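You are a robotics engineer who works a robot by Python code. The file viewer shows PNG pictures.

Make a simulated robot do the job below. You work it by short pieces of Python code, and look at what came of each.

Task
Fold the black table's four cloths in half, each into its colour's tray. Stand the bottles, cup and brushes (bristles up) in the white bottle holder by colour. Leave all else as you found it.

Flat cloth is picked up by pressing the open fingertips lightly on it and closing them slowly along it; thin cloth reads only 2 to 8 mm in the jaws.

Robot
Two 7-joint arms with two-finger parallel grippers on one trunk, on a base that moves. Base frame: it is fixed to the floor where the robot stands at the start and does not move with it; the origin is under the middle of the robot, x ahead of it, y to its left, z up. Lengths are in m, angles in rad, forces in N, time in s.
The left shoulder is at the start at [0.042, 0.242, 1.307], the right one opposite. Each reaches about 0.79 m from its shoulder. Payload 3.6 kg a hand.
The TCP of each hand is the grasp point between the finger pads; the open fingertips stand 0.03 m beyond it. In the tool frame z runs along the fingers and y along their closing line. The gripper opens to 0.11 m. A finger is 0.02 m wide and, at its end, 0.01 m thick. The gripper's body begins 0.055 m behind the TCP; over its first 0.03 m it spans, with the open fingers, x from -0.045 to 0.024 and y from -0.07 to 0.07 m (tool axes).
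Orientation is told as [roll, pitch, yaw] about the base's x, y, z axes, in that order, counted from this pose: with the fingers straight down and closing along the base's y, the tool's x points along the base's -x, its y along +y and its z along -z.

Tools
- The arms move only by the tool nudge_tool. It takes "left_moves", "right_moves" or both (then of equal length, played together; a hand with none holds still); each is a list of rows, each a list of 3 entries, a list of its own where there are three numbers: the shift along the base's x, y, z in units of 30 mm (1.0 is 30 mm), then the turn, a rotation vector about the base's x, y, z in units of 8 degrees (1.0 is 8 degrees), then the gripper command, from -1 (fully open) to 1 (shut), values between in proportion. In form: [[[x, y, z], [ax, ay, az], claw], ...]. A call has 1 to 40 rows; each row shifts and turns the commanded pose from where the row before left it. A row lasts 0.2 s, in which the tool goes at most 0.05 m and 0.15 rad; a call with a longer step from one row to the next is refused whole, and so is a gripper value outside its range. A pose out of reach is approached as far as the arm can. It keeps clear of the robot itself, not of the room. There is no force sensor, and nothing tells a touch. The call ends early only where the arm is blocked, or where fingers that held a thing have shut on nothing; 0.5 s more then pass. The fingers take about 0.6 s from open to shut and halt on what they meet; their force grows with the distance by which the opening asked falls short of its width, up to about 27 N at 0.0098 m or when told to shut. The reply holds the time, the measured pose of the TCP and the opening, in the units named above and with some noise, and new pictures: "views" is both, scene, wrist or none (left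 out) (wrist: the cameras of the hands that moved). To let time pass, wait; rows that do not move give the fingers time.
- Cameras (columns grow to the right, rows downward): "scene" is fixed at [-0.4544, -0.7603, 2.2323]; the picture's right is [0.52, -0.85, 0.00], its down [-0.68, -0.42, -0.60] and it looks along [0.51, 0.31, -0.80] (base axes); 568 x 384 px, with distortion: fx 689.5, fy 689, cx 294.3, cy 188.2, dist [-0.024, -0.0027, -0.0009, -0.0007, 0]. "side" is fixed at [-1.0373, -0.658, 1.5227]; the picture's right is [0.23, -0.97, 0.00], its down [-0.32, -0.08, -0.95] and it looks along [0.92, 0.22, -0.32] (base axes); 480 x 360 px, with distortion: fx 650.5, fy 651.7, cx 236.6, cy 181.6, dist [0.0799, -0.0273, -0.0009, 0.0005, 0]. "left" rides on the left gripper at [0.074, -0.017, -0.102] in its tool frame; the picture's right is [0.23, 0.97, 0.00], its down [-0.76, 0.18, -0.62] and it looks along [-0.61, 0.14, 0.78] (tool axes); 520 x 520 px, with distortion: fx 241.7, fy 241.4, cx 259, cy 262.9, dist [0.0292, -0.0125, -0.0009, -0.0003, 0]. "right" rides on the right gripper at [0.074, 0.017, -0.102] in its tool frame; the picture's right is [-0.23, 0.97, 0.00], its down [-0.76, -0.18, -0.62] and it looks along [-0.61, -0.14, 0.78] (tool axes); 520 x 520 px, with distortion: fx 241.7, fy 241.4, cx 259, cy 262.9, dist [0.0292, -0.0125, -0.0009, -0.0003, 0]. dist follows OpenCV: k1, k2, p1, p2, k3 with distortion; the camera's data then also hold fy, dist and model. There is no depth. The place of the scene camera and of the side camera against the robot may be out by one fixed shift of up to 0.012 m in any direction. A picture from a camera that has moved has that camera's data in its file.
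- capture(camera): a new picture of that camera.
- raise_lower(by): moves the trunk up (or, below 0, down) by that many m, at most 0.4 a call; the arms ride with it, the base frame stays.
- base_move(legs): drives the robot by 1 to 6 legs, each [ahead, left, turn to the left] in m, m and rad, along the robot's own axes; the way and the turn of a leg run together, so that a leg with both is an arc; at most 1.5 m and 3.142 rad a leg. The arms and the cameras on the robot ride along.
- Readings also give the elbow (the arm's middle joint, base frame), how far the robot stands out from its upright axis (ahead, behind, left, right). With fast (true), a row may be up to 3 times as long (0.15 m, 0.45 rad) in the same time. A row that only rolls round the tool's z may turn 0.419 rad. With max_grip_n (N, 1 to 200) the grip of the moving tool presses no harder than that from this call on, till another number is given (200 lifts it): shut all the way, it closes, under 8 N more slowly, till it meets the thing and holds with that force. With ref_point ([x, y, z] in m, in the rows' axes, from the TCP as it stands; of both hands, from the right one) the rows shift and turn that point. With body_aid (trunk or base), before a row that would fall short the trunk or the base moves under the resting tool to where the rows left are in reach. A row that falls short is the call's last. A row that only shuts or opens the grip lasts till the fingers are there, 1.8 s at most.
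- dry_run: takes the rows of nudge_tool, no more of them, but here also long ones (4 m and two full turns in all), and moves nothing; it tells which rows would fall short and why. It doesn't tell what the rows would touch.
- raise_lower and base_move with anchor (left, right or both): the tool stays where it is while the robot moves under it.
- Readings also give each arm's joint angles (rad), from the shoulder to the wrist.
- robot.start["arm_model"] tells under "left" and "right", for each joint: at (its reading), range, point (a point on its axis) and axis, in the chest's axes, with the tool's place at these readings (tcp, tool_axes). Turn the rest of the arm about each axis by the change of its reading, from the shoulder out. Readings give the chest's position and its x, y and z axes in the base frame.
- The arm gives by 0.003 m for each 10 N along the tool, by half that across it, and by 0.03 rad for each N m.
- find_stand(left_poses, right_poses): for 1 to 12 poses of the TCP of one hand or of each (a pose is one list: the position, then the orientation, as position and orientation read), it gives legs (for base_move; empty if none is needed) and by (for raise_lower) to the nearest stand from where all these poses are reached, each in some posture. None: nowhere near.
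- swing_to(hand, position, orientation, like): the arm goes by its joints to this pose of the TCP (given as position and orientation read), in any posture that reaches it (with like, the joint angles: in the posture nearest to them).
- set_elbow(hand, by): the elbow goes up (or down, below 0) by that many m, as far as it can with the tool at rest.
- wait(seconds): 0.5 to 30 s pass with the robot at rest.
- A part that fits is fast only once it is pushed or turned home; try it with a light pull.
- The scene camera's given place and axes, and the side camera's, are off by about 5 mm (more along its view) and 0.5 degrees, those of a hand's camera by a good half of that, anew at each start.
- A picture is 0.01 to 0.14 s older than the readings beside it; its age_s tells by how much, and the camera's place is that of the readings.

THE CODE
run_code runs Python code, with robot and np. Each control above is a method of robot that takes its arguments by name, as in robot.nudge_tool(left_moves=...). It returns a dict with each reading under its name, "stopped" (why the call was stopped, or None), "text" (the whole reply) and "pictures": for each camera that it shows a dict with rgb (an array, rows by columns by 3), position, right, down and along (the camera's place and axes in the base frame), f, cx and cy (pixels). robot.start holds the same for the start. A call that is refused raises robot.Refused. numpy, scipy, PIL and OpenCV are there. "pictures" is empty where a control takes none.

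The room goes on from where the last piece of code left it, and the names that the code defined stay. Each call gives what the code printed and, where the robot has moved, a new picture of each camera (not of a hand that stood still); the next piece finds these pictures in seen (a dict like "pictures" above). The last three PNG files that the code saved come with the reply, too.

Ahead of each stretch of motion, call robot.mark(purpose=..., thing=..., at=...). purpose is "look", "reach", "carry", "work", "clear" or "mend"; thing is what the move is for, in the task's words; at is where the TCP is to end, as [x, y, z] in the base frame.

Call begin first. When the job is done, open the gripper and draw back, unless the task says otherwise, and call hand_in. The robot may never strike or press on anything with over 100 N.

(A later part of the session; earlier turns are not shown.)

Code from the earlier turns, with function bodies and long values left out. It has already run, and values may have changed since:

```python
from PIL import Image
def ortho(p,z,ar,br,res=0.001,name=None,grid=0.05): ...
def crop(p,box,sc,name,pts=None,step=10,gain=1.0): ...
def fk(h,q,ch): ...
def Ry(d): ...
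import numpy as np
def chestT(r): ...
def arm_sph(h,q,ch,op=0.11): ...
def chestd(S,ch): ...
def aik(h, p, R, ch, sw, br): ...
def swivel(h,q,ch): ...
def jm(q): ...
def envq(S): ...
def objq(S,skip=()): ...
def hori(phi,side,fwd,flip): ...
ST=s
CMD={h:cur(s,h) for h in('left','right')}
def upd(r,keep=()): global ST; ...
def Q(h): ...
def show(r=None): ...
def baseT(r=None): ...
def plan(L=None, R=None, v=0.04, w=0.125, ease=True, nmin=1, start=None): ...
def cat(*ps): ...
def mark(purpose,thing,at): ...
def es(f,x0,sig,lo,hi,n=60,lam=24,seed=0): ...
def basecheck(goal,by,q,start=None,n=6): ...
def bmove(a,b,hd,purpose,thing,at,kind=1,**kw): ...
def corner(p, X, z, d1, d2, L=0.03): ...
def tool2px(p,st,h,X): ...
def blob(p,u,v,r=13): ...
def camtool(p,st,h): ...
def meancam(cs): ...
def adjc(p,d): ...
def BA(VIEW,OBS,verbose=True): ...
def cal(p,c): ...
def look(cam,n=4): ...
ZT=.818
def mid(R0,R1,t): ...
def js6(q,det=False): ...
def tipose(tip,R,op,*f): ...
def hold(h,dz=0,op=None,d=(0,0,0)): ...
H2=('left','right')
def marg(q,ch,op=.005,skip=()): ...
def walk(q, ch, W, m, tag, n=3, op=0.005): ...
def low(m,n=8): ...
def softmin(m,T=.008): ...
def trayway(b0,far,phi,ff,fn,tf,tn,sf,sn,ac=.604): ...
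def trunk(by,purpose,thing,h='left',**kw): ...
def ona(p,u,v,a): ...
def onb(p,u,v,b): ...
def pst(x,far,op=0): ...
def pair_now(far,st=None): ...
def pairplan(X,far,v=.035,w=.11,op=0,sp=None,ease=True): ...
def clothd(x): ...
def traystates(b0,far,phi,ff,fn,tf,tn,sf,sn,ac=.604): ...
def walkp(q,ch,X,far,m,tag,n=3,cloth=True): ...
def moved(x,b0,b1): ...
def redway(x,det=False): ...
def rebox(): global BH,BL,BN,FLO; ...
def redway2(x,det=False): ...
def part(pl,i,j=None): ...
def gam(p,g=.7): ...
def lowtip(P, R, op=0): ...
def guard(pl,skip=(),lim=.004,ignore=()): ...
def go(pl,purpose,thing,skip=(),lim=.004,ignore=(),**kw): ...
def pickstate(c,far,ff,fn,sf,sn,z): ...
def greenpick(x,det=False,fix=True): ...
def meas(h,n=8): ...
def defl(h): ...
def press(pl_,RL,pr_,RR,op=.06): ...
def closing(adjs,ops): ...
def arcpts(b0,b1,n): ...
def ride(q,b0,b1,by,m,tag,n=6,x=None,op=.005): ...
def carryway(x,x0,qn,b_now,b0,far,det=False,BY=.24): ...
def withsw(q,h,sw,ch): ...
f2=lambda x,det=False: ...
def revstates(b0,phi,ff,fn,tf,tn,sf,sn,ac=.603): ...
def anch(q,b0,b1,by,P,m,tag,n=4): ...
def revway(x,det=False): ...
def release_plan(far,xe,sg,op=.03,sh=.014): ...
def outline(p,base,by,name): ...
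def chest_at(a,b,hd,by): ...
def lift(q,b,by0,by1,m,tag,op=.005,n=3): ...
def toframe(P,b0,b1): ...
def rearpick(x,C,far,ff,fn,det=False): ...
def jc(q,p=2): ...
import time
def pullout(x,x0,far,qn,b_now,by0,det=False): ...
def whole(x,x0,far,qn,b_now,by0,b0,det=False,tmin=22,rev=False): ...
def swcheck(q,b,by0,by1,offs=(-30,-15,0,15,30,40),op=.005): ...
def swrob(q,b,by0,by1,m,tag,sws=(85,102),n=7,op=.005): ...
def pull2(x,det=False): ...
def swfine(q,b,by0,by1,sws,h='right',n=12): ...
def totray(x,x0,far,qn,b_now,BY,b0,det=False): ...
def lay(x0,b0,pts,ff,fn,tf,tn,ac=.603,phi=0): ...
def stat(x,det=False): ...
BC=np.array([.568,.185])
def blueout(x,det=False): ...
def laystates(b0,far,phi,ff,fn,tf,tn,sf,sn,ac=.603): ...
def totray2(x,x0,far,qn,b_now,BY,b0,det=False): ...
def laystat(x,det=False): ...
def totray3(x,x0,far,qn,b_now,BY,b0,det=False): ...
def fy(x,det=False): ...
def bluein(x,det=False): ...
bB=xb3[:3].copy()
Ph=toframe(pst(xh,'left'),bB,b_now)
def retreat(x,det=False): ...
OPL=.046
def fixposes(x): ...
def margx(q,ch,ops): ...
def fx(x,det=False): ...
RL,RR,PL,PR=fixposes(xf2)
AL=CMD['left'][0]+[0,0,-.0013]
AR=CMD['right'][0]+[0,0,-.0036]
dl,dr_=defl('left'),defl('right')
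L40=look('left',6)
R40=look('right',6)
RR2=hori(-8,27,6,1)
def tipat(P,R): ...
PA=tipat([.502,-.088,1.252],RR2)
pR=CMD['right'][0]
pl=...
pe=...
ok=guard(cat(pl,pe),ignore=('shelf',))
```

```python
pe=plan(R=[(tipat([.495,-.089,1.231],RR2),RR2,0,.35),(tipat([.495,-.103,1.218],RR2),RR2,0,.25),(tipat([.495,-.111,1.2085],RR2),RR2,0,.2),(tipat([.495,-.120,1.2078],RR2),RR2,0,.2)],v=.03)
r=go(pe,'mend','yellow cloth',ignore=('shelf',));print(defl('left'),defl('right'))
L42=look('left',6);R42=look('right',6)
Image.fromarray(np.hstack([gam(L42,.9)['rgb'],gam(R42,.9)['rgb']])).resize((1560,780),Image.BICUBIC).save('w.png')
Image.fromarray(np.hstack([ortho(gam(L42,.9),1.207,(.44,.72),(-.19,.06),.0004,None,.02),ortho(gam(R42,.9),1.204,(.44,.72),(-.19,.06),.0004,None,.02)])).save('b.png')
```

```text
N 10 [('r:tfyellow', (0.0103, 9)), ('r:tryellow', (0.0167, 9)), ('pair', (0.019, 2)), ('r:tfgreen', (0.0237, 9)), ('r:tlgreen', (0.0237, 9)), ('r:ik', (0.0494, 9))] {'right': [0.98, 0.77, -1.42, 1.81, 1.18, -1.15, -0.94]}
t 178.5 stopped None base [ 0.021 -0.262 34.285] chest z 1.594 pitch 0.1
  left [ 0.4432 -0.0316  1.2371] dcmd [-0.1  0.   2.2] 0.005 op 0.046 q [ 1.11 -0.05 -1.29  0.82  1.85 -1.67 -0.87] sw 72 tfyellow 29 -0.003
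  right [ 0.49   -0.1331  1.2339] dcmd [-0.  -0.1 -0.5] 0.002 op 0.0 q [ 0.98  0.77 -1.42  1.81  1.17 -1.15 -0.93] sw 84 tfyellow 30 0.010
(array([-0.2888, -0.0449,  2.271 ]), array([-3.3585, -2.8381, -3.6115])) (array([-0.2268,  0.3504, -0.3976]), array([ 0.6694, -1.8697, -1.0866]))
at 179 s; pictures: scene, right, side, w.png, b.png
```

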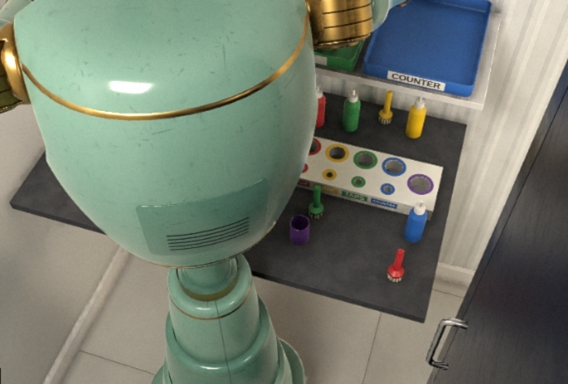

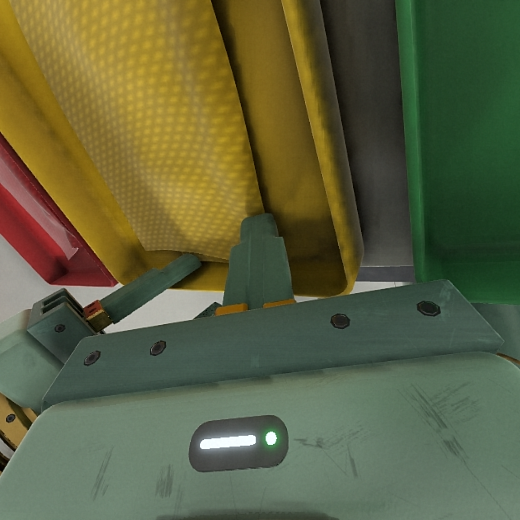

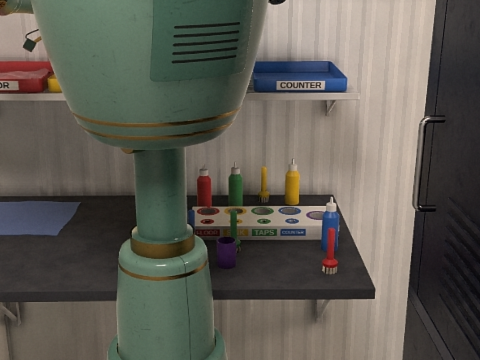

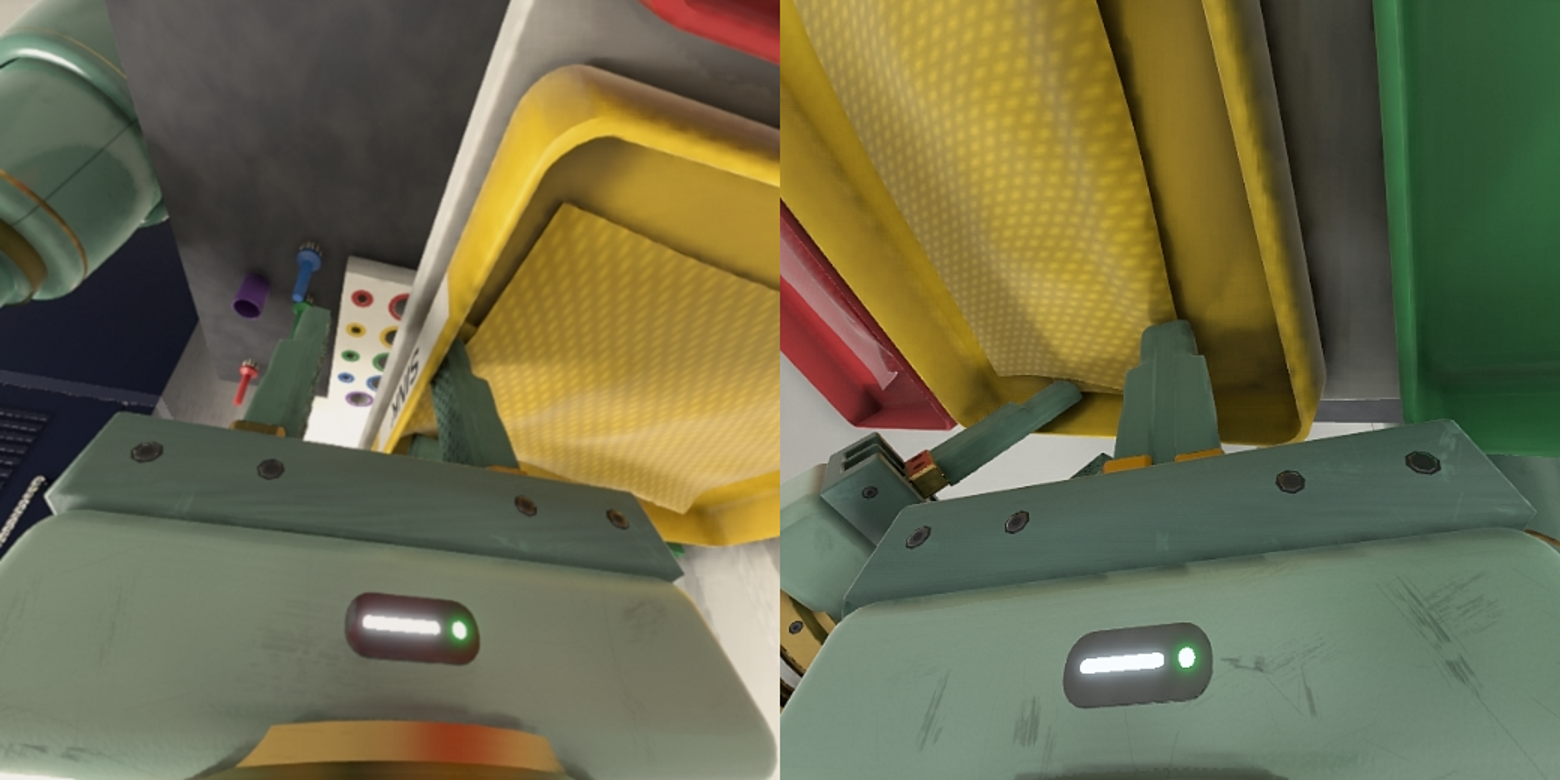

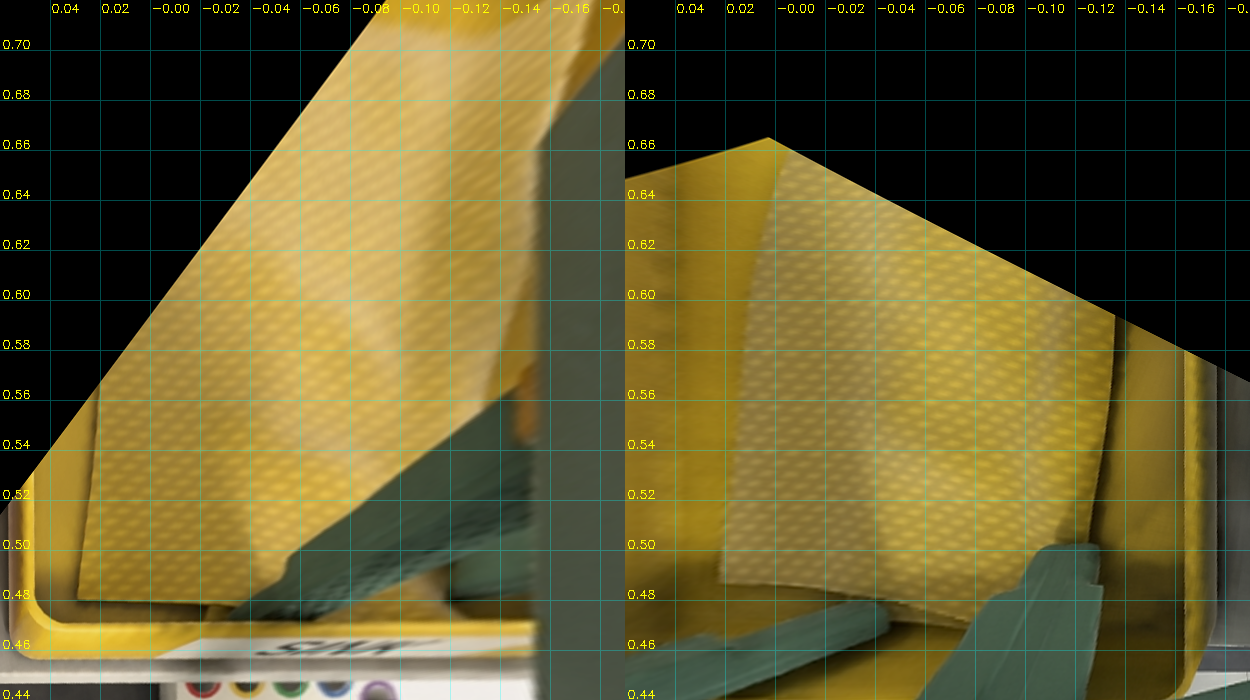

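```python
pL=CMD['left'][0].copy()
p1=plan(R=[(tipat([.494,-.113,1.221],RR2),RR2,0,.35),(tipat([.493,-.099,1.219],RR2),RR2,0,.35),(tipat([.493,-.098,1.2066],RR2),RR2,0,.25)],v=.03)
r=go(p1,'mend','yellow cloth',ignore=('shelf',));dr_=defl('right');print(defl('left'),dr_)
R43=look('right',6);L43=look('left',6)
Image.fromarray(np.hstack([ortho(gam(L43,.9),1.207,(.44,.60),(-.16,.06),.0003,None,.02),ortho(gam(R43,.9),1.204,(.44,.60),(-.16,.06),.0003,None,.02)])).save('a.png')
if dr_[0][2]>.8:
    pR=CMD['right'][0].copy()
    p2=plan(L=[(pL+[0,.003,0],RL,OPL,.15)],R=[(pR+[0,-.013,0],RR2,0,.15)],v=.03)
    r=go(p2,'mend','yellow cloth',ignore=('shelf','tfyellow'));print(defl('left'),defl('right'))
    L44=look('left',6);R44=look('right',6)
    Image.fromarray(np.hstack([ortho(gam(L44,.9),1.207,(.44,.60),(-.16,.06),.0003,None,.02),ortho(gam(R44,.9),1.204,(.44,.60),(-.16,.06),.0003,None,.02)])).save('b.png')
```

```text
N 6 [('r:tfyellow', (0.0081, 5)), ('r:tryellow', (0.0204, 0)), ('pair', (0.0227, 5)), ('r:tlgreen', (0.0254, 5)), ('r:tfgreen', (0.0272, 5)), ('r:ik', (0.0499, 2))] {'right': [0.99, 0.7, -1.42, 1.75, 1.18, -1.17, -0.92]}
t 180.1 stopped None base [ 0.021 -0.262 34.285] chest z 1.594 pitch 0.0
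  left [ 0.4428 -0.0317  1.2371] dcmd [-0.5  0.   2.2] 0.006 op 0.046 q [ 1.11 -0.05 -1.29  0.82  1.85 -1.67 -0.87] sw 72 tfyellow 29 -0.003
  right [ 0.4877 -0.1112  1.2356] dcmd [-0.3 -0.3  2.4] 0.004 op 0.0 q [ 1.    0.7  -1.42  1.76  1.18 -1.17 -0.92] sw 83 tfyellow 28 0.008
(array([-0.5761, -0.1413,  2.2443]), array([-3.0252, -3.2668, -3.4283])) (array([-0.5515,  0.0282,  2.4729]), array([ 3.0653, -1.977 , -1.427 ]))
N 5 [('r:tlgreen', (0.0226, 4)), ('r:tryellow', (0.0236, 0)), ('r:tfgreen', (0.0245, 4)), ('pair', (0.0247, 0)), ('l:jm', (0.0344, 0)), ('r:ik', (0.0489, 2))] {'left': [1.11, -0.06, -1.29, 0.8, 1.85, -1.67, -0.89], 'right': [0.98, 0.74, -1.42, 1.79, 1.17, -1.16, -0.93]}
t 181.4 stopped None base [ 0.021 -0.262 34.285] chest z 1.594 pitch 0.0
  left [ 0.4429 -0.0299  1.2369] dcmd [-0.4 -1.2  2. ] 0.011 op 0.046 q [ 1.11 -0.05 -1.29  0.82  1.86 -1.67 -0.88] sw 72 tfyellow 29 -0.004
  right [ 0.4875 -0.1223  1.2357] dcmd [-0.5  1.7  2.5] 0.008 op 0.0 q [ 0.98  0.74 -1.42  1.79  1.17 -1.16 -0.92] sw 84 tfyellow 28 0.008
(array([-0.6993, -1.3986,  2.2777]), array([-7.0027, -4.8261, -7.7016])) (array([-0.6448,  1.9578,  2.5269]), array([ 8.1061, -2.3206, -0.9131]))
at 181 s; pictures: scene, right, side, a.png, b.png
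```

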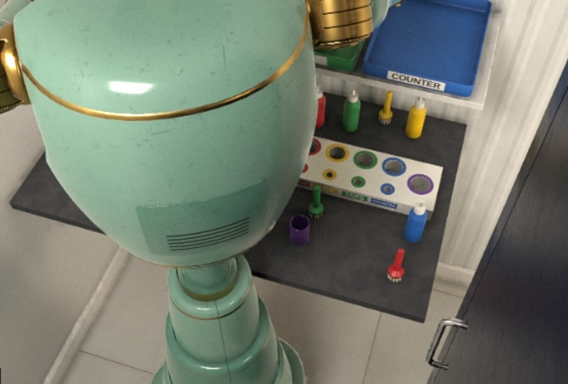

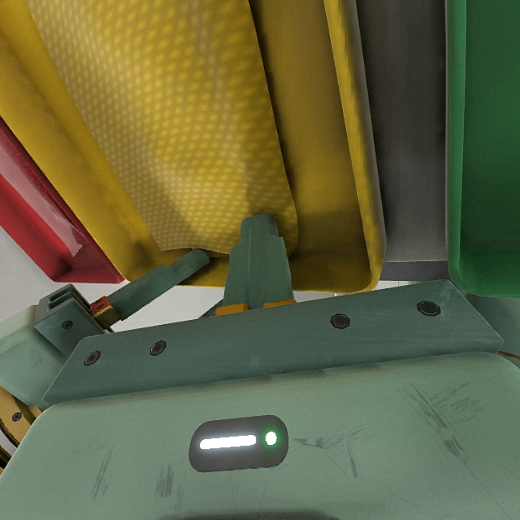

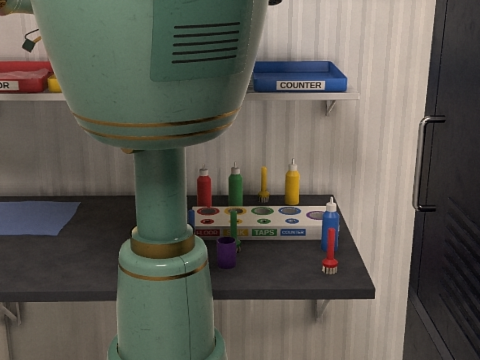

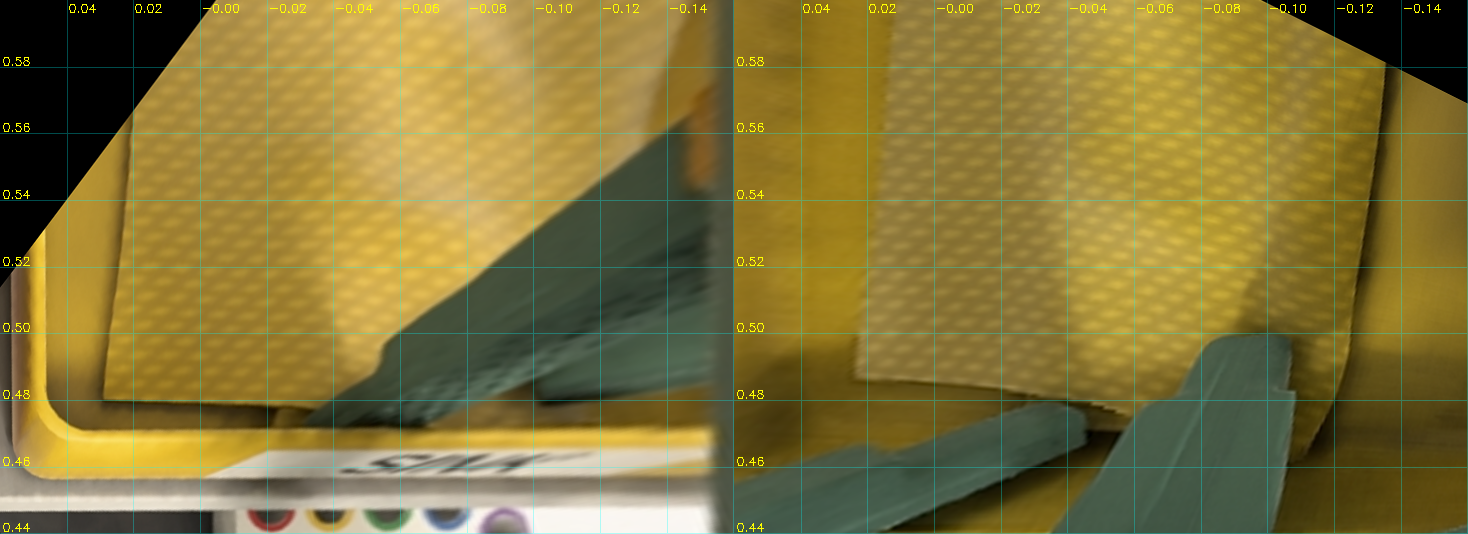

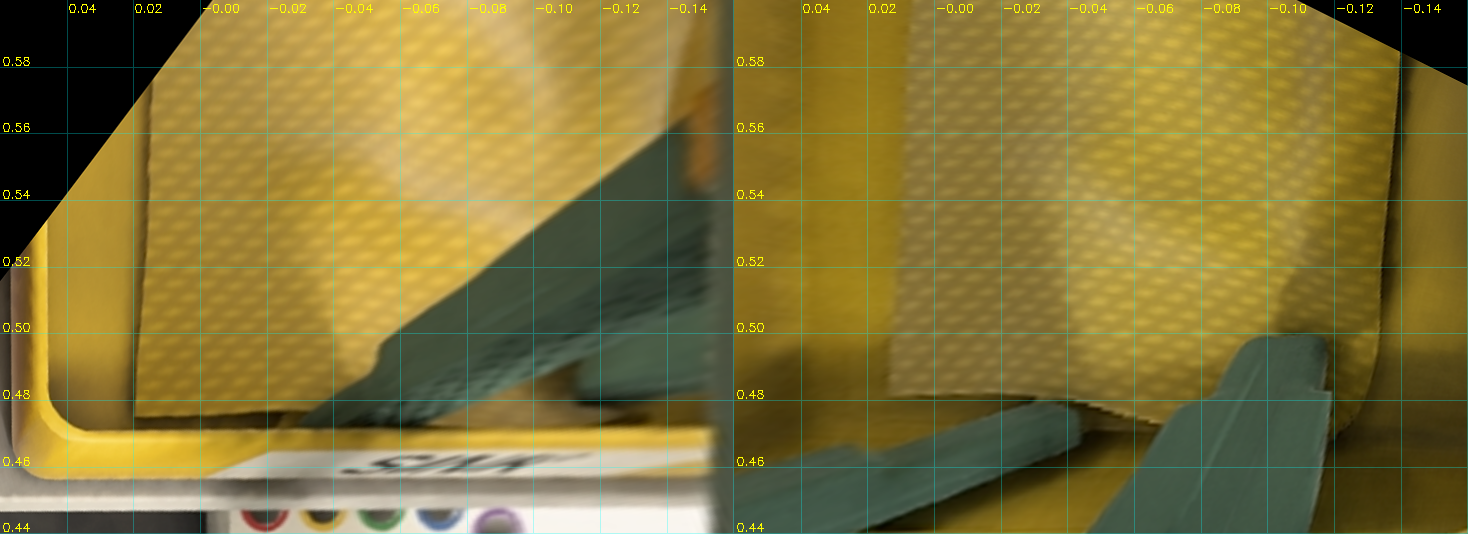

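```python
pL=CMD['left'][0].copy();pR=CMD['right'][0].copy()
p1={'left':[(pL+[0,-.002,.003],RL,OPL),(pL+[0,-.002,.016],RL,OPL),(pL+[0,-.002,.04],RL,OPL)],'right':[(pR+[0,.002,.003],RR2,0),(pR+[0,.002,.016],RR2,0),(pR+[0,.0,.04],RR2,0)]}
p2=plan(L=[(np.array([.40,-.045,1.335]),mid(RL,Ph[0][1],.3),.05),(Ph[0][0],Ph[0][1],.07)],R=[(np.array([.485,-.18,1.345]),mid(RR2,Ph[1][1],.35),.03),(Ph[1][0],Ph[1][1],.07)],start={h:p1[h][-1] for h in H2})
full=cat(p1,p2);print({h:[(np.round(p,3).tolist()) for p,R,o in X] for h,X in full.items()})
ok=guard(part(full,3));
if ok:
    r=go(part(full,0,8),'clear','yellow cloth',ignore=('tfyellow','shelf'))
    L45=look('left',6);R45=look('right',6)
    im1=ortho(gam(L45,.9),1.207,(.44,.77),(-.19,.08),.0005,None,.05);im2=ortho(gam(R45,.9),1.205,(.44,.77),(-.19,.08),.0005,None,.05)
    Image.fromarray(np.hstack([im1,im2])).save('a.png')
```

```text
{'left': [[0.443, -0.031, 1.238], [0.443, -0.031, 1.251], [0.443, -0.031, 1.275], [0.439, -0.032, 1.285], [0.429, -0.036, 1.304], [0.413, -0.041, 1.325], [0.395, -0.046, 1.338], [0.374, -0.052, 1.348], [0.349, -0.058, 1.356], [0.322, -0.065, 1.363], [0.291, -0.072, 1.368], [0.264, -0.077, 1.37], [0.25, -0.08, 1.371]], 'right': [[0.488, -0.122, 1.236], [0.488, -0.122, 1.249], [0.488, -0.124, 1.273], [0.488, -0.131, 1.286], [0.487, -0.146, 1.31], [0.486, -0.166, 1.335], [0.484, -0.185, 1.347], [0.478, -0.205, 1.355], [0.467, -0.225, 1.361], [0.451, -0.246, 1.365], [0.432, -0.267, 1.369], [0.414, -0.284, 1.37], [0.405, -0.293, 1.37]]}
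N 10 [('l:tfyellow', (0.0186, 0)), ('r:tfyellow', (0.026, 0)), ('r:jm', (0.0294, 9)), ('pair', (0.0376, 0)), ('r:tryellow', (0.0403, 0)), ('l:jm', (0.0404, 0))] {'left': [1.59, 0.19, -1.72, 1.88, 2.39, -1.96, 0.77], 'right': [1.63, 0.85, -1.8, 2.22, 2.32, -2.13, 0.47]}
N 8 [('r:tlgreen', (0.0258, 0)), ('r:tryellow', (0.0276, 0)), ('r:tfgreen', (0.0276, 0)), ('l:jm', (0.0348, 0)), ('pair', (0.0348, 1)), ('r:jm', (0.0479, 7))] {'left': [1.36, 0.13, -1.47, 1.42, 2.14, -1.96, 0.04], 'right': [1.38, 0.84, -1.51, 2.03, 1.83, -1.88, -0.21]}
t 183.6 stopped None base [ 0.021 -0.262 34.285] chest z 1.594 pitch 0.1
  left [ 0.3731 -0.0517  1.3486] dcmd [-0.7  0.4  1. ] 0.003 op 0.055 q [ 1.38  0.14 -1.5   1.43  2.15 -1.93  0.04] sw 85 tfyellow 24 0.097
  right [ 0.4787 -0.205   1.3546] dcmd [0.5 0.1 0.1] 0.004 op 0.0394 q [ 1.39  0.84 -1.52  2.04  1.83 -1.87 -0.21] sw 88 tfgreen 24 0.086
at 184 s; pictures: scene, right, left, side, a.png
```

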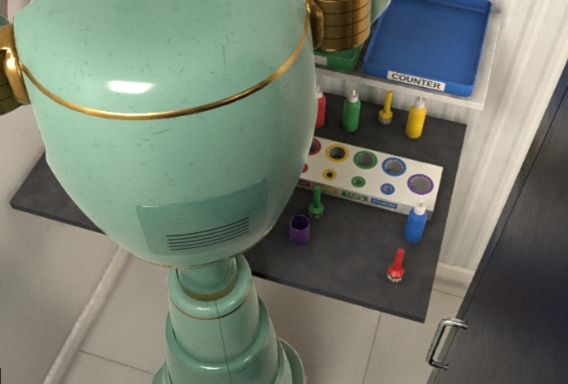

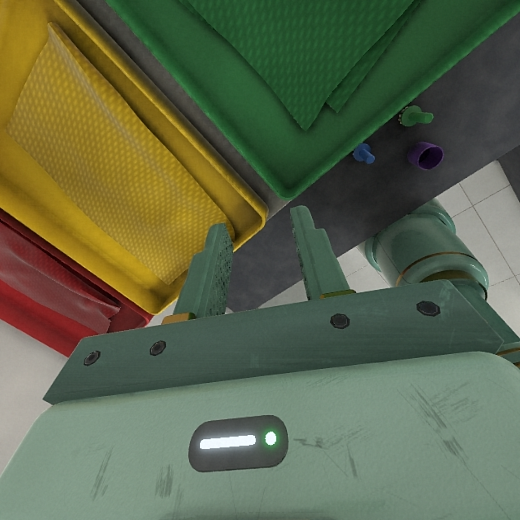

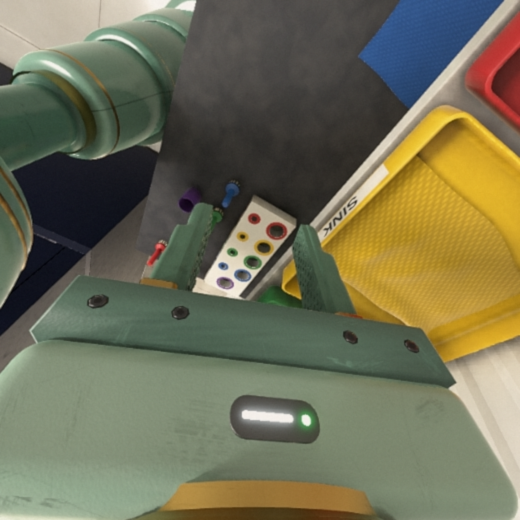

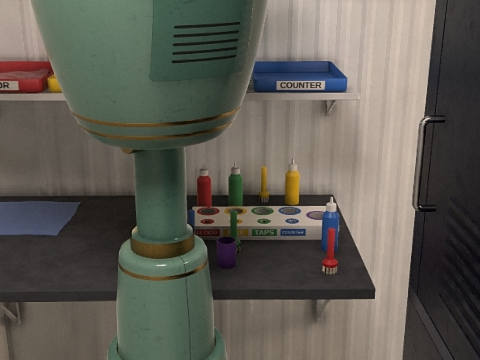

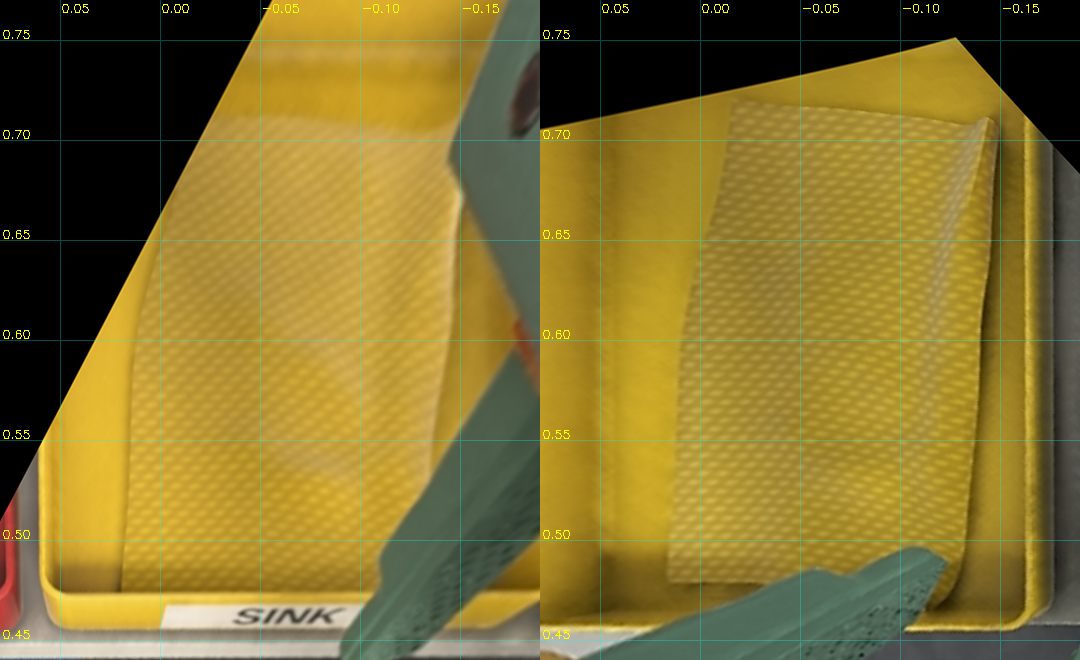

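```python
crop(gam(R45,.9),(0,0,130,150),6,'a.png',step=20)
r=go(part(full,8),'clear','yellow cloth')
qn={h:Q(h) for h in H2};BYn=chestT(ST)[0][2]-1.309;print(bB);basecheck(bB,BYn,qn)
```

```text
N 5 [('r:jm', (0.0291, 4)), ('l:jm', (0.0479, 4)), ('l:ik', (0.0492, 1)), ('r:ik', (0.0496, 2)), ('pair', (0.065, 3)), ('r:tfgreen', (0.0935, 0))] {'left': [1.61, 0.18, -1.74, 1.88, 2.38, -1.92, 0.75], 'right': [1.64, 0.85, -1.81, 2.22, 2.32, -2.12, 0.46]}
t 185.1 stopped None base [ 0.021 -0.262 34.285] chest z 1.594 pitch 0.1
  left [ 0.25   -0.0801  1.3713] dcmd [-0.2  0.2  0.8] 0.003 op 0.069 q [ 1.63  0.18 -1.76  1.89  2.38 -1.9   0.74] sw 104 lwall 4 0.144
  right [ 0.4053 -0.2927  1.3703] dcmd [ 0.3 -0.1  0.4] 0.002 op 0.0702 q [ 1.66  0.85 -1.83  2.22  2.32 -2.1   0.46] sw 100 tfgreen 11 0.101
[ 0.0099 -0.0877  9.4467]
[ 0.021 -0.262 34.285] | l [ 0.249 -0.079  1.371] lwall/4 0.144 obj 0.476 | r [ 0.405 -0.291  1.37 ] tfgreen/11 0.100 obj 0.416
[ 0.02  -0.233 30.145] | l [ 0.26  -0.067  1.371] lwall/4 0.124 obj 0.479 | r [ 0.4   -0.289  1.37 ] tfgreen/11 0.101 obj 0.415
[ 0.018 -0.204 26.005] | l [ 0.269 -0.055  1.371] lwall/4 0.107 obj 0.482 | r [ 0.393 -0.288  1.37 ] tfgreen/11 0.103 obj 0.414
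[ 0.016 -0.175 21.866] | l [ 0.278 -0.045  1.371] lwall/4 0.092 obj 0.485 | r [ 0.384 -0.285  1.37 ] tfgreen/11 0.106 obj 0.413
[ 0.014 -0.146 17.726] | l [ 0.284 -0.035  1.371] lwall/4 0.079 obj 0.489 | r [ 0.374 -0.283  1.37 ] tfgreen/11 0.110 obj 0.412
[ 0.012 -0.117 13.586] | l [ 0.29  -0.026  1.371] lwall/4 0.068 obj 0.492 | r [ 0.361 -0.279  1.37 ] tfgreen/11 0.116 obj 0.411
[ 0.01  -0.088  9.447] | l [ 0.294 -0.017  1.371] lwall/4 0.059 obj 0.495 | r [ 0.346 -0.275  1.37 ] tfgreen/11 0.124 obj 0.410
at 185 s; pictures: scene, right, left, side, a.png
```

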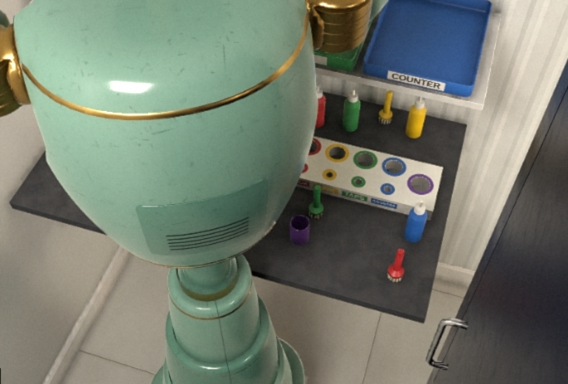

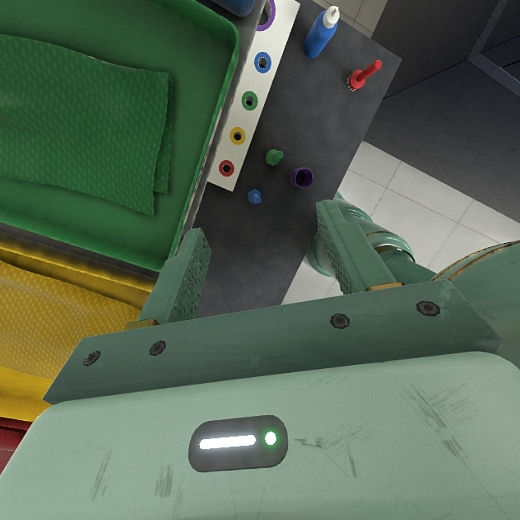

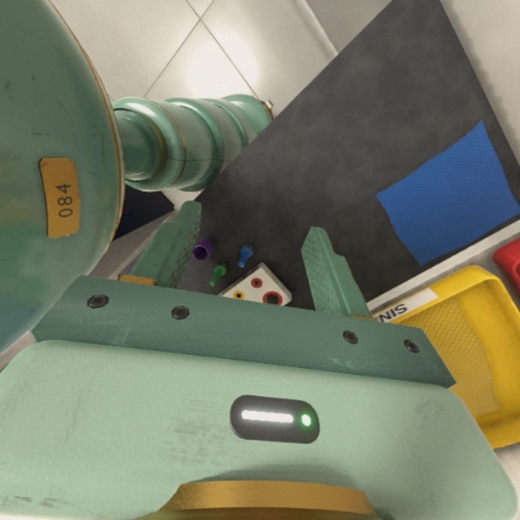

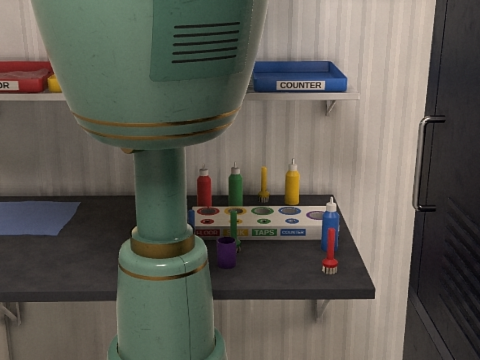

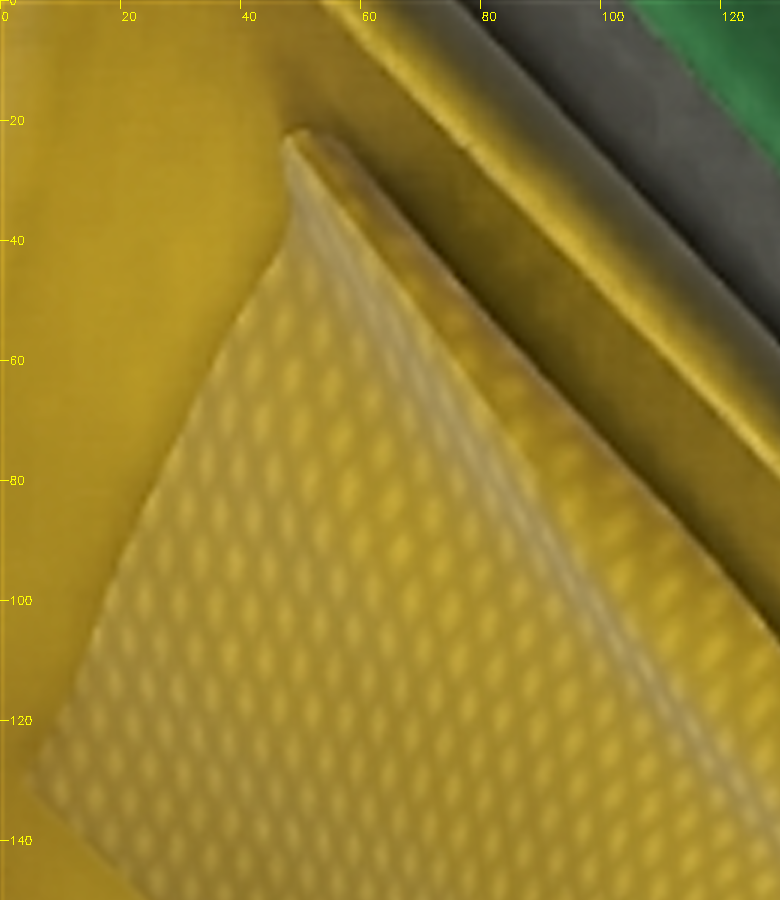

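```python
r=bmove(.012,-.089,9.5,'reach','blue cloth',np.array([.346,-.275,1.37]))
qn={h:Q(h) for h in H2};b_now=baseT();BYn=chestT(ST)[0][2]-1.309
swfine(qn,b_now,BYn,-.083,(75,90,110,125),h='right');swfine(qn,b_now,BYn,-.083,(75,90,110,125),h='left')
chb=chest_at(*b_now,-.083)
for h in H2:
    p,R=fk(h,qn[h],chestT(ST))[:2]
    for s in (85,95,105,115):
        qq=aik(h,p+[0,0,-.083-BYn],R,chb,np.radians(s),-1);S=arm_sph(h,qq,chb,.07);print(h,s,qq,'jm %.2f jc %.2f obj %.3f ch %.3f'%(jm(qq),jc(qq),objq(S).min(),chestd(S[3:],chb).min()))
```

```text
t 187.3 stopped None base [ 0.013 -0.087  9.132] chest z 1.594 pitch 0.1
  left [ 0.2958 -0.0182  1.3715] dcmd [0. 0. 0.] 0.000 op 0.069 q [ 1.63  0.18 -1.76  1.89  2.39 -1.9   0.74] sw 104 lwall 4 0.059
  right [ 0.3469 -0.2766  1.3697] dcmd [0. 0. 0.] 0.000 op 0.0702 q [ 1.66  0.85 -1.83  2.22  2.31 -2.1   0.46] sw 100 tfgreen 11 0.123
right 100 11:0.147 12:0.125 12:0.109 37:0.091 37:0.068 38:0.048 38:0.040 38:0.033 40:0.030 40:0.035 10:0.031 10:0.030
right 75 -- -- -- -- -- -- -- -- -- -- -- --
right 90 11:0.147 12:0.125 12:0.109 37:0.091 37:0.068 38:0.048 38:0.040 38:0.033 40:0.030 40:0.035 10:0.031 10:0.030
right 110 11:0.147 12:0.125 12:0.109 37:0.091 37:0.068 38:0.048 38:0.040 38:0.033 40:0.030 40:0.035 10:0.031 10:0.030
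right 125 11:0.147 12:0.125 12:0.109 37:0.091 37:0.068 38:0.048 38:0.040 38:0.033 40:0.030 40:0.035 10:0.031 10:0.030
left 104 4:0.059 4:0.059 4:0.059 4:0.058 4:0.058 4:0.058 4:0.058 4:0.057 4:0.057 4:0.056 4:0.056 4:0.056
left 75 4:0.062 4:0.062 4:0.062 4:0.062 4:0.062 4:0.061 4:0.061 4:0.061 4:0.060 4:0.060 4:0.060 4:0.059
left 90 4:0.054 4:0.054 4:0.054 4:0.054 4:0.054 4:0.054 4:0.053 4:0.053 4:0.052 4:0.052 4:0.052 4:0.051
left 110 4:0.064 4:0.064 4:0.064 4:0.064 4:0.064 4:0.064 4:0.063 4:0.063 4:0.062 4:0.062 4:0.062 4:0.061
left 125 4:0.087 4:0.087 4:0.087 4:0.087 4:0.086 4:0.086 49:0.078 51:0.071 51:0.070 10:0.074 10:0.065 10:0.063
left 85 [ 1.4608  0.187  -1.5067  2.0152  2.4671 -2.3083  1.1475] jm 0.40 jc 2.68 obj 0.255 ch 0.066
left 95 [ 1.6055  0.187  -1.6349  2.0152  2.4    -2.0641  0.9837] jm 0.46 jc 2.57 obj 0.255 ch 0.066
left 105 [ 1.7488  0.1689 -1.7616  2.0152  2.3726 -1.848   0.8455] jm 0.49 jc 2.56 obj 0.255 ch 0.066
left 115 [ 1.888   0.1334 -1.8839  2.0152  2.3736 -1.6498  0.7169] jm 0.49 jc 2.61 obj 0.255 ch 0.066
right 85 [ 1.3896  0.9002 -1.433   2.3731  2.5352 -2.5356  0.8652] jm 0.14 jc 2.82 obj 0.049 ch 0.125
right 95 [ 1.6411  0.9002 -1.7086  2.3731  2.3697 -2.2265  0.6499] jm 0.14 jc 2.71 obj 0.049 ch 0.125
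right 105 [ 1.8774  0.8586 -1.9693  2.3731  2.2749 -1.9712  0.4979] jm 0.14 jc 2.75 obj 0.049 ch 0.125
right 115 [ 2.0771  0.7819 -2.1939  2.3731  2.2168 -1.7407  0.3728] jm 0.14 jc 2.87 obj 0.049 ch 0.125
at 187 s; pictures: scene, right, left, side
```

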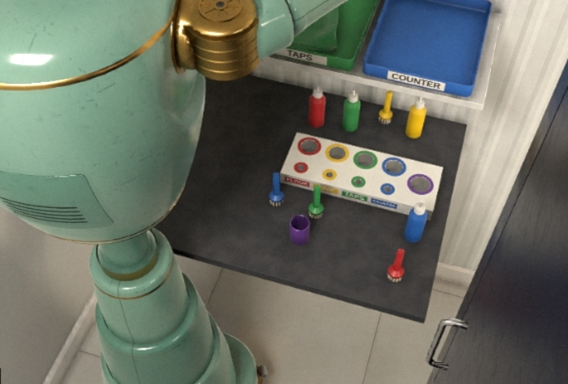

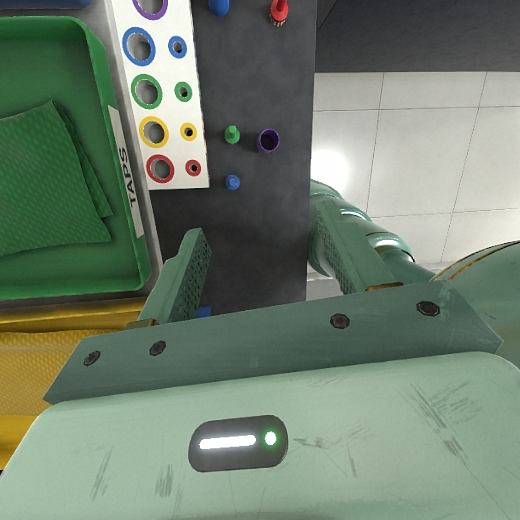

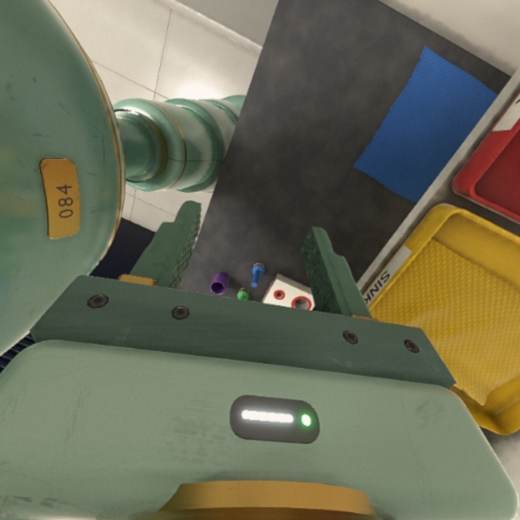

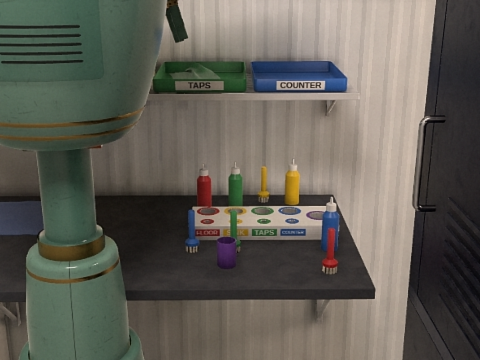

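```python
S46=look('scene',12);D46=look('side',12);R46=look('right',8);L46=look('left',8)
r=trunk(-.082-BYn,'reach','blue cloth')
qn={h:Q(h) for h in H2};print(chestT(ST),chest_at(*baseT(),-.082))
```

```text
t 192.4 stopped None base [ 0.012 -0.087  9.132] chest z 1.228 pitch 6.5
  left [ 0.296  -0.0182  1.0051] dcmd [0. 0. 0.] 0.000 op 0.069 q [ 1.95  0.11 -1.93  2.01  2.38 -1.58  0.67] sw 119 shelf 10 0.065
  right [ 0.3471 -0.2764  1.0033] dcmd [0. 0. 0.] 0.000 op 0.0702 q [ 1.97  0.83 -2.06  2.37  2.25 -1.88  0.44] sw 109 shelf 10 0.031
(array([ 0.0516, -0.0801,  1.2282]), array([[ 0.9813, -0.1563,  0.112 ],
       [ 0.1554,  0.9877,  0.0176],
       [-0.1133,  0.0001,  0.9936]])) (array([ 0.0511, -0.0807,  1.227 ]), array([[ 0.9823, -0.1587,  0.099 ],
       [ 0.1579,  0.9873,  0.0159],
       [-0.1003,  0.    ,  0.995 ]]))
at 192 s; pictures: scene, right, left, side
```

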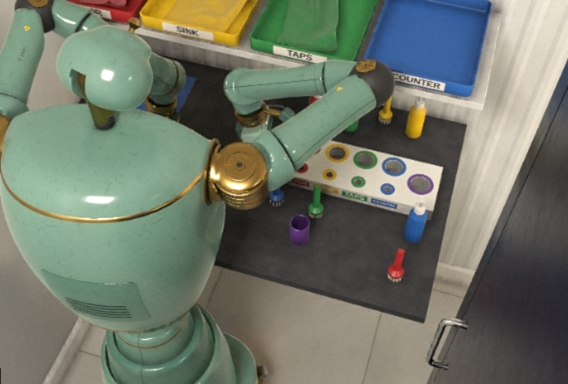

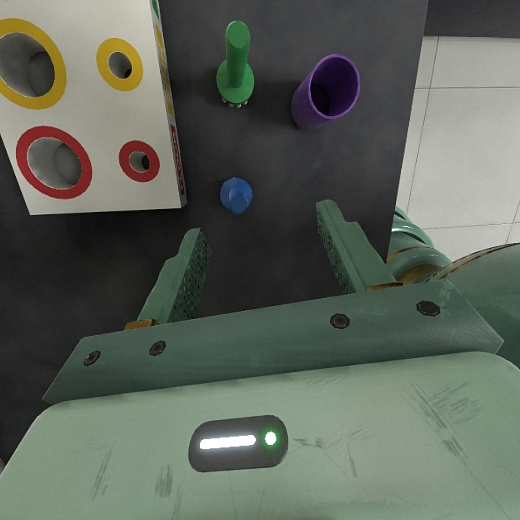

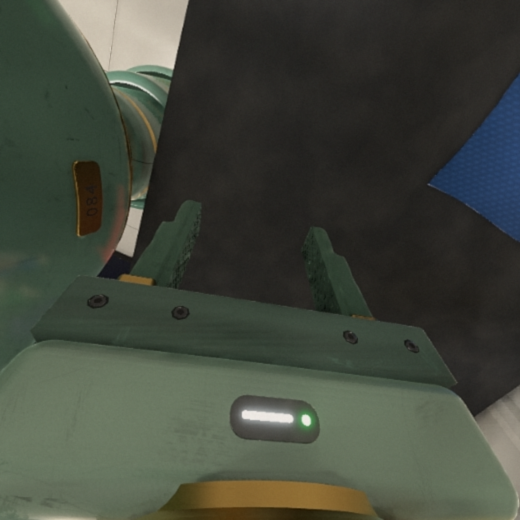

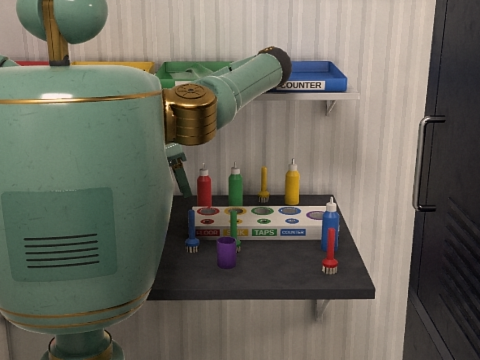

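```python
R47=look('right',10)
b_now=baseT();ch=chestT(ST);qn={h:Q(h) for h in H2};P0=[CMD[h][:2] for h in H2]
def wayin(x,sws=None,det=False):
    ff,fn=x[:2];m={}
    q=dict(qn)
    if sws is not None:
        for h,s in zip(H2,sws):
            if s is not None:
                q=withsw(q,h,s,ch)
                if q[h] is None: return 1.
    x0=pickstate(BC,'left',ff,fn,.086,-.088,ZT+.003);xp=x0.copy();xp[2]=ZT+.04;Pp=pst(xp,'left')
    Pm=[]
    for i in range(2):
        a,b,z,k,t=x[2+5*i:7+5*i];Pm.append((np.array([a,b,z]),Ry(-t)@mid(P0[i][1],Pp[i][1],k)))
    q=walk(q,ch,[Pm,Pp],m,'J',4,.076);q=walk(q,ch,[pst(x0,'left')],m,'K',1,.076)
    L=sum(np.linalg.norm(Pm[i][0]-P0[i][0])+np.linalg.norm(Pm[i][0]-Pp[i][0]) for i in range(2))
    c=-softmin(m,.005)+.02*L+.00005*(abs(x[6])+abs(x[11]))
    return (c,low(m,10),Pm,Pp,q,[np.degrees(swivel(h,q[h],ch)) for h in H2]) if det else c
xs=[32,35, .47,.03,.90,.5,30, .48,-.18,.90,.5,30];sg_=[2,1]+[.02,.03,.01,.15,6]*2
lo=[20,25]+[.3,-.35,.87,0,-10]*2;hi=[34,37]+[.58,.25,1.0,1,55]*2
res={}
for sws in (None,(None,75),(88,75)):
    t0=time.time();xw,c=es(lambda x:wayin(x,sws),xs,sg_,lo,hi,n=25,lam=18);dw=wayin(xw,sws,True);res[sws]=(xw,dw);print(sws,time.time()-t0,xw,dw if np.isscalar(dw) else (dw[1],dw[4],dw[5]))
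```

```text
None 15.254299402236938 [31.6422 36.2634  0.4471  0.1209  0.8716  0.1322 -2.6987  0.3786 -0.205   0.8897  0.7986  0.5634] ({'Jlarm': 0.009, 'Jrarm': 0.02, 'Jrjm': 0.024, 'Krstr': 0.027, 'Jrhand': 0.033, 'Klarm': 0.035, 'Klstr': 0.039, 'Jrstr': 0.046, 'Jpair': 0.049, 'Kpair': 0.049}, {'left': array([ 1.4666,  0.1714, -2.0634,  0.7728,  1.7726, -1.5958, -0.4683]), 'right': array([ 1.229 , -0.0383, -1.4951,  0.6748,  1.9819, -0.961 , -0.6784])}, [np.float64(118.15467432616221), np.float64(85.43388817982881)])
(None, 75) 0.19785308837890625 [32.   35.    0.47  0.03  0.9   0.5  30.    0.48 -0.18  0.9   0.5  30.  ] 1.0
(88, 75) 0.39505839347839355 [32.   35.    0.47  0.03  0.9   0.5  30.    0.48 -0.18  0.9   0.5  30.  ] 1.0
at 192 s; pictures: none, as the robot has not moved
```

```python
for sws in ((90,None),(78,None),(85,88)):
    t0=time.time();xw,c=es(lambda x:wayin(x,sws),xs,sg_,lo,hi,n=35,lam=18);dw=wayin(xw,sws,True);res[sws]=(xw,dw);print(sws,time.time()-t0,xw,dw if np.isscalar(dw) else (dw[1],dw[4],dw[5]))
for h in H2:
    for s in (75,80,85,90,100,110,119):
        q=withsw(qn,h,s,ch)[h]
        if q is not None: print(h,s,fk(h,q,ch)[2][3],'jm %.2f'%jm(q),'%.3f'%envq(arm_sph(h,q,ch)).min())
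print(ST['left_elbow'],ST['right_elbow'])
```

```text
(90, None) 22.95510244369507 [34.     36.7982  0.5135  0.092   0.8721  0.9003 22.2922  0.3835 -0.2083  0.8742  0.6322  1.1978] ({'Jrarm': 0.02, 'Jlarm': 0.025, 'Jrjm': 0.026, 'Krstr': 0.028, 'Jrhand': 0.033, 'Klstr': 0.036, 'Jpair': 0.041, 'Kpair': 0.041, 'Jrstr': 0.047, 'Klarm': 0.051}, {'left': array([ 1.2485,  0.1889, -1.4727,  0.749 ,  1.3285, -1.8777, -0.4531]), 'right': array([ 1.2166, -0.0343, -1.4655,  0.6792,  1.9619, -0.9656, -0.683 ])}, [np.float64(84.39033817253818), np.float64(83.62746952054651)])
(78, None) 22.611501455307007 [31.0339 36.825   0.4596  0.0729  0.8811  0.4517 21.721   0.3672 -0.1037  0.8969  1.      1.1633] ({'Jljm': 0.021, 'Jrarm': 0.024, 'Jrjm': 0.024, 'Krstr': 0.028, 'Jlarm': 0.029, 'Klstr': 0.039, 'Jrhand': 0.041, 'Jrstr': 0.047, 'Jpair': 0.053, 'Kpair': 0.053}, {'left': array([ 1.1241,  0.1798, -1.0935,  0.7783,  1.0807, -1.9725, -0.5355]), 'right': array([ 1.2304, -0.0329, -1.5066,  0.6794,  2.0004, -0.9474, -0.6921])}, [np.float64(62.76888891020925), np.float64(86.14012021614266)])
(85, 88) 18.146183252334595 [33.126  37.      0.4135  0.0523  0.87    0.3113  0.5297  0.3824 -0.138   0.8814  0.3783 12.4568] ({'Jrjm': 0.027, 'Jlarm': 0.028, 'Krstr': 0.028, 'Jrarm': 0.029, 'Klstr': 0.037, 'Krjm': 0.041, 'Jpair': 0.041, 'Kpair': 0.045, 'Jrstr': 0.047, 'Jljm': 0.049}, {'left': array([ 1.1557,  0.1754, -1.1999,  0.7583,  1.1315, -1.9565, -0.5009]), 'right': array([ 1.0108, -0.1285, -0.8008,  0.681 ,  1.4133, -1.2525, -0.6498])}, [np.float64(68.77644663901208), np.float64(42.575782626928685)])
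left 75 [0.3206 0.2313 1.1232] jm 0.25 0.061
left 80 [0.3259 0.2354 1.1428] jm 0.34 0.057
left 85 [0.3302 0.2381 1.1628] jm 0.39 0.054
left 90 [0.3335 0.2393 1.1833] jm 0.43 0.053
left 100 [0.3371 0.2372 1.2244] jm 0.48 0.055
left 110 [0.3365 0.2293 1.2651] jm 0.49 0.063
left 119 [0.3323 0.2174 1.3001] jm 0.48 0.065
right 80 [ 0.3462 -0.504   1.1478] jm 0.12 0.031
right 85 [ 0.3508 -0.5062  1.1704] jm 0.14 0.031
right 90 [ 0.3546 -0.5066  1.1933] jm 0.14 0.031
right 100 [ 0.3602 -0.5017  1.239 ] jm 0.14 0.031
right 110 [ 0.3628 -0.4894  1.2837] jm 0.14 0.031
right 119 [ 0.3625 -0.4722  1.3217] jm 0.14 0.032
[0.2728, 0.289, 1.2992] [0.467, -0.393, 1.2781]
at 192 s; pictures: none, as the robot has not moved
```

```python
mark('reach','blue cloth',CMD['left'][0]);r=robot.set_elbow(hand='left',by=-.135);upd(r);show()
b_now=baseT();ch=chestT(ST);qn={h:Q(h) for h in H2};P0=[CMD[h][:2] for h in H2]
xs=[33,36.5, .46,.07,.88,.5,18, .375,-.15,.89,.8,3];sg_=[1.5,.5]+[.02,.03,.008,.15,6]*2
lo=[20,25]+[.3,-.35,.878,0,-10]*2
xw,c=es(lambda x:wayin(x),xs,sg_,lo,hi,n=45,lam=21);dw=wayin(xw,None,True);print(xw,dw[1],dw[4],dw[5])
```

```text
t 193.6 stopped None base [ 0.012 -0.087  9.132] chest z 1.227 pitch 6.6
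  left [ 0.2956 -0.0173  1.0042] dcmd [0. 0. 0.] 0.000 op 0.069 q [ 1.49  0.19 -1.52  2.02  2.46 -2.28  1.13] sw 86 lwall 4 0.052
  right [ 0.3468 -0.2763  1.0028] dcmd [0. 0. 0.] 0.000 op 0.0702 q [ 1.98  0.83 -2.06  2.38  2.25 -1.88  0.44] sw 109 shelf 10 0.032
[33.7996 36.8283  0.4163  0.0571  0.8805  0.7996 -0.5762  0.3619 -0.1093  0.9006  0.9914 -0.11  ] {'Jrjm': 0.023, 'Jrarm': 0.024, 'Krstr': 0.03, 'Jlarm': 0.03, 'Jpair': 0.037, 'Klstr': 0.038, 'Jrhand': 0.039, 'Jljm': 0.04, 'Kpair': 0.042, 'Jrstr': 0.048} {'left': array([ 1.1673,  0.1775, -1.2338,  0.7641,  1.155 , -1.963 , -0.4815]), 'right': array([ 1.2329, -0.0245, -1.5051,  0.697 ,  1.9918, -0.948 , -0.679 ])} [np.float64(70.70946804772856), np.float64(86.0507514728291)]
at 194 s; pictures: scene, side
```

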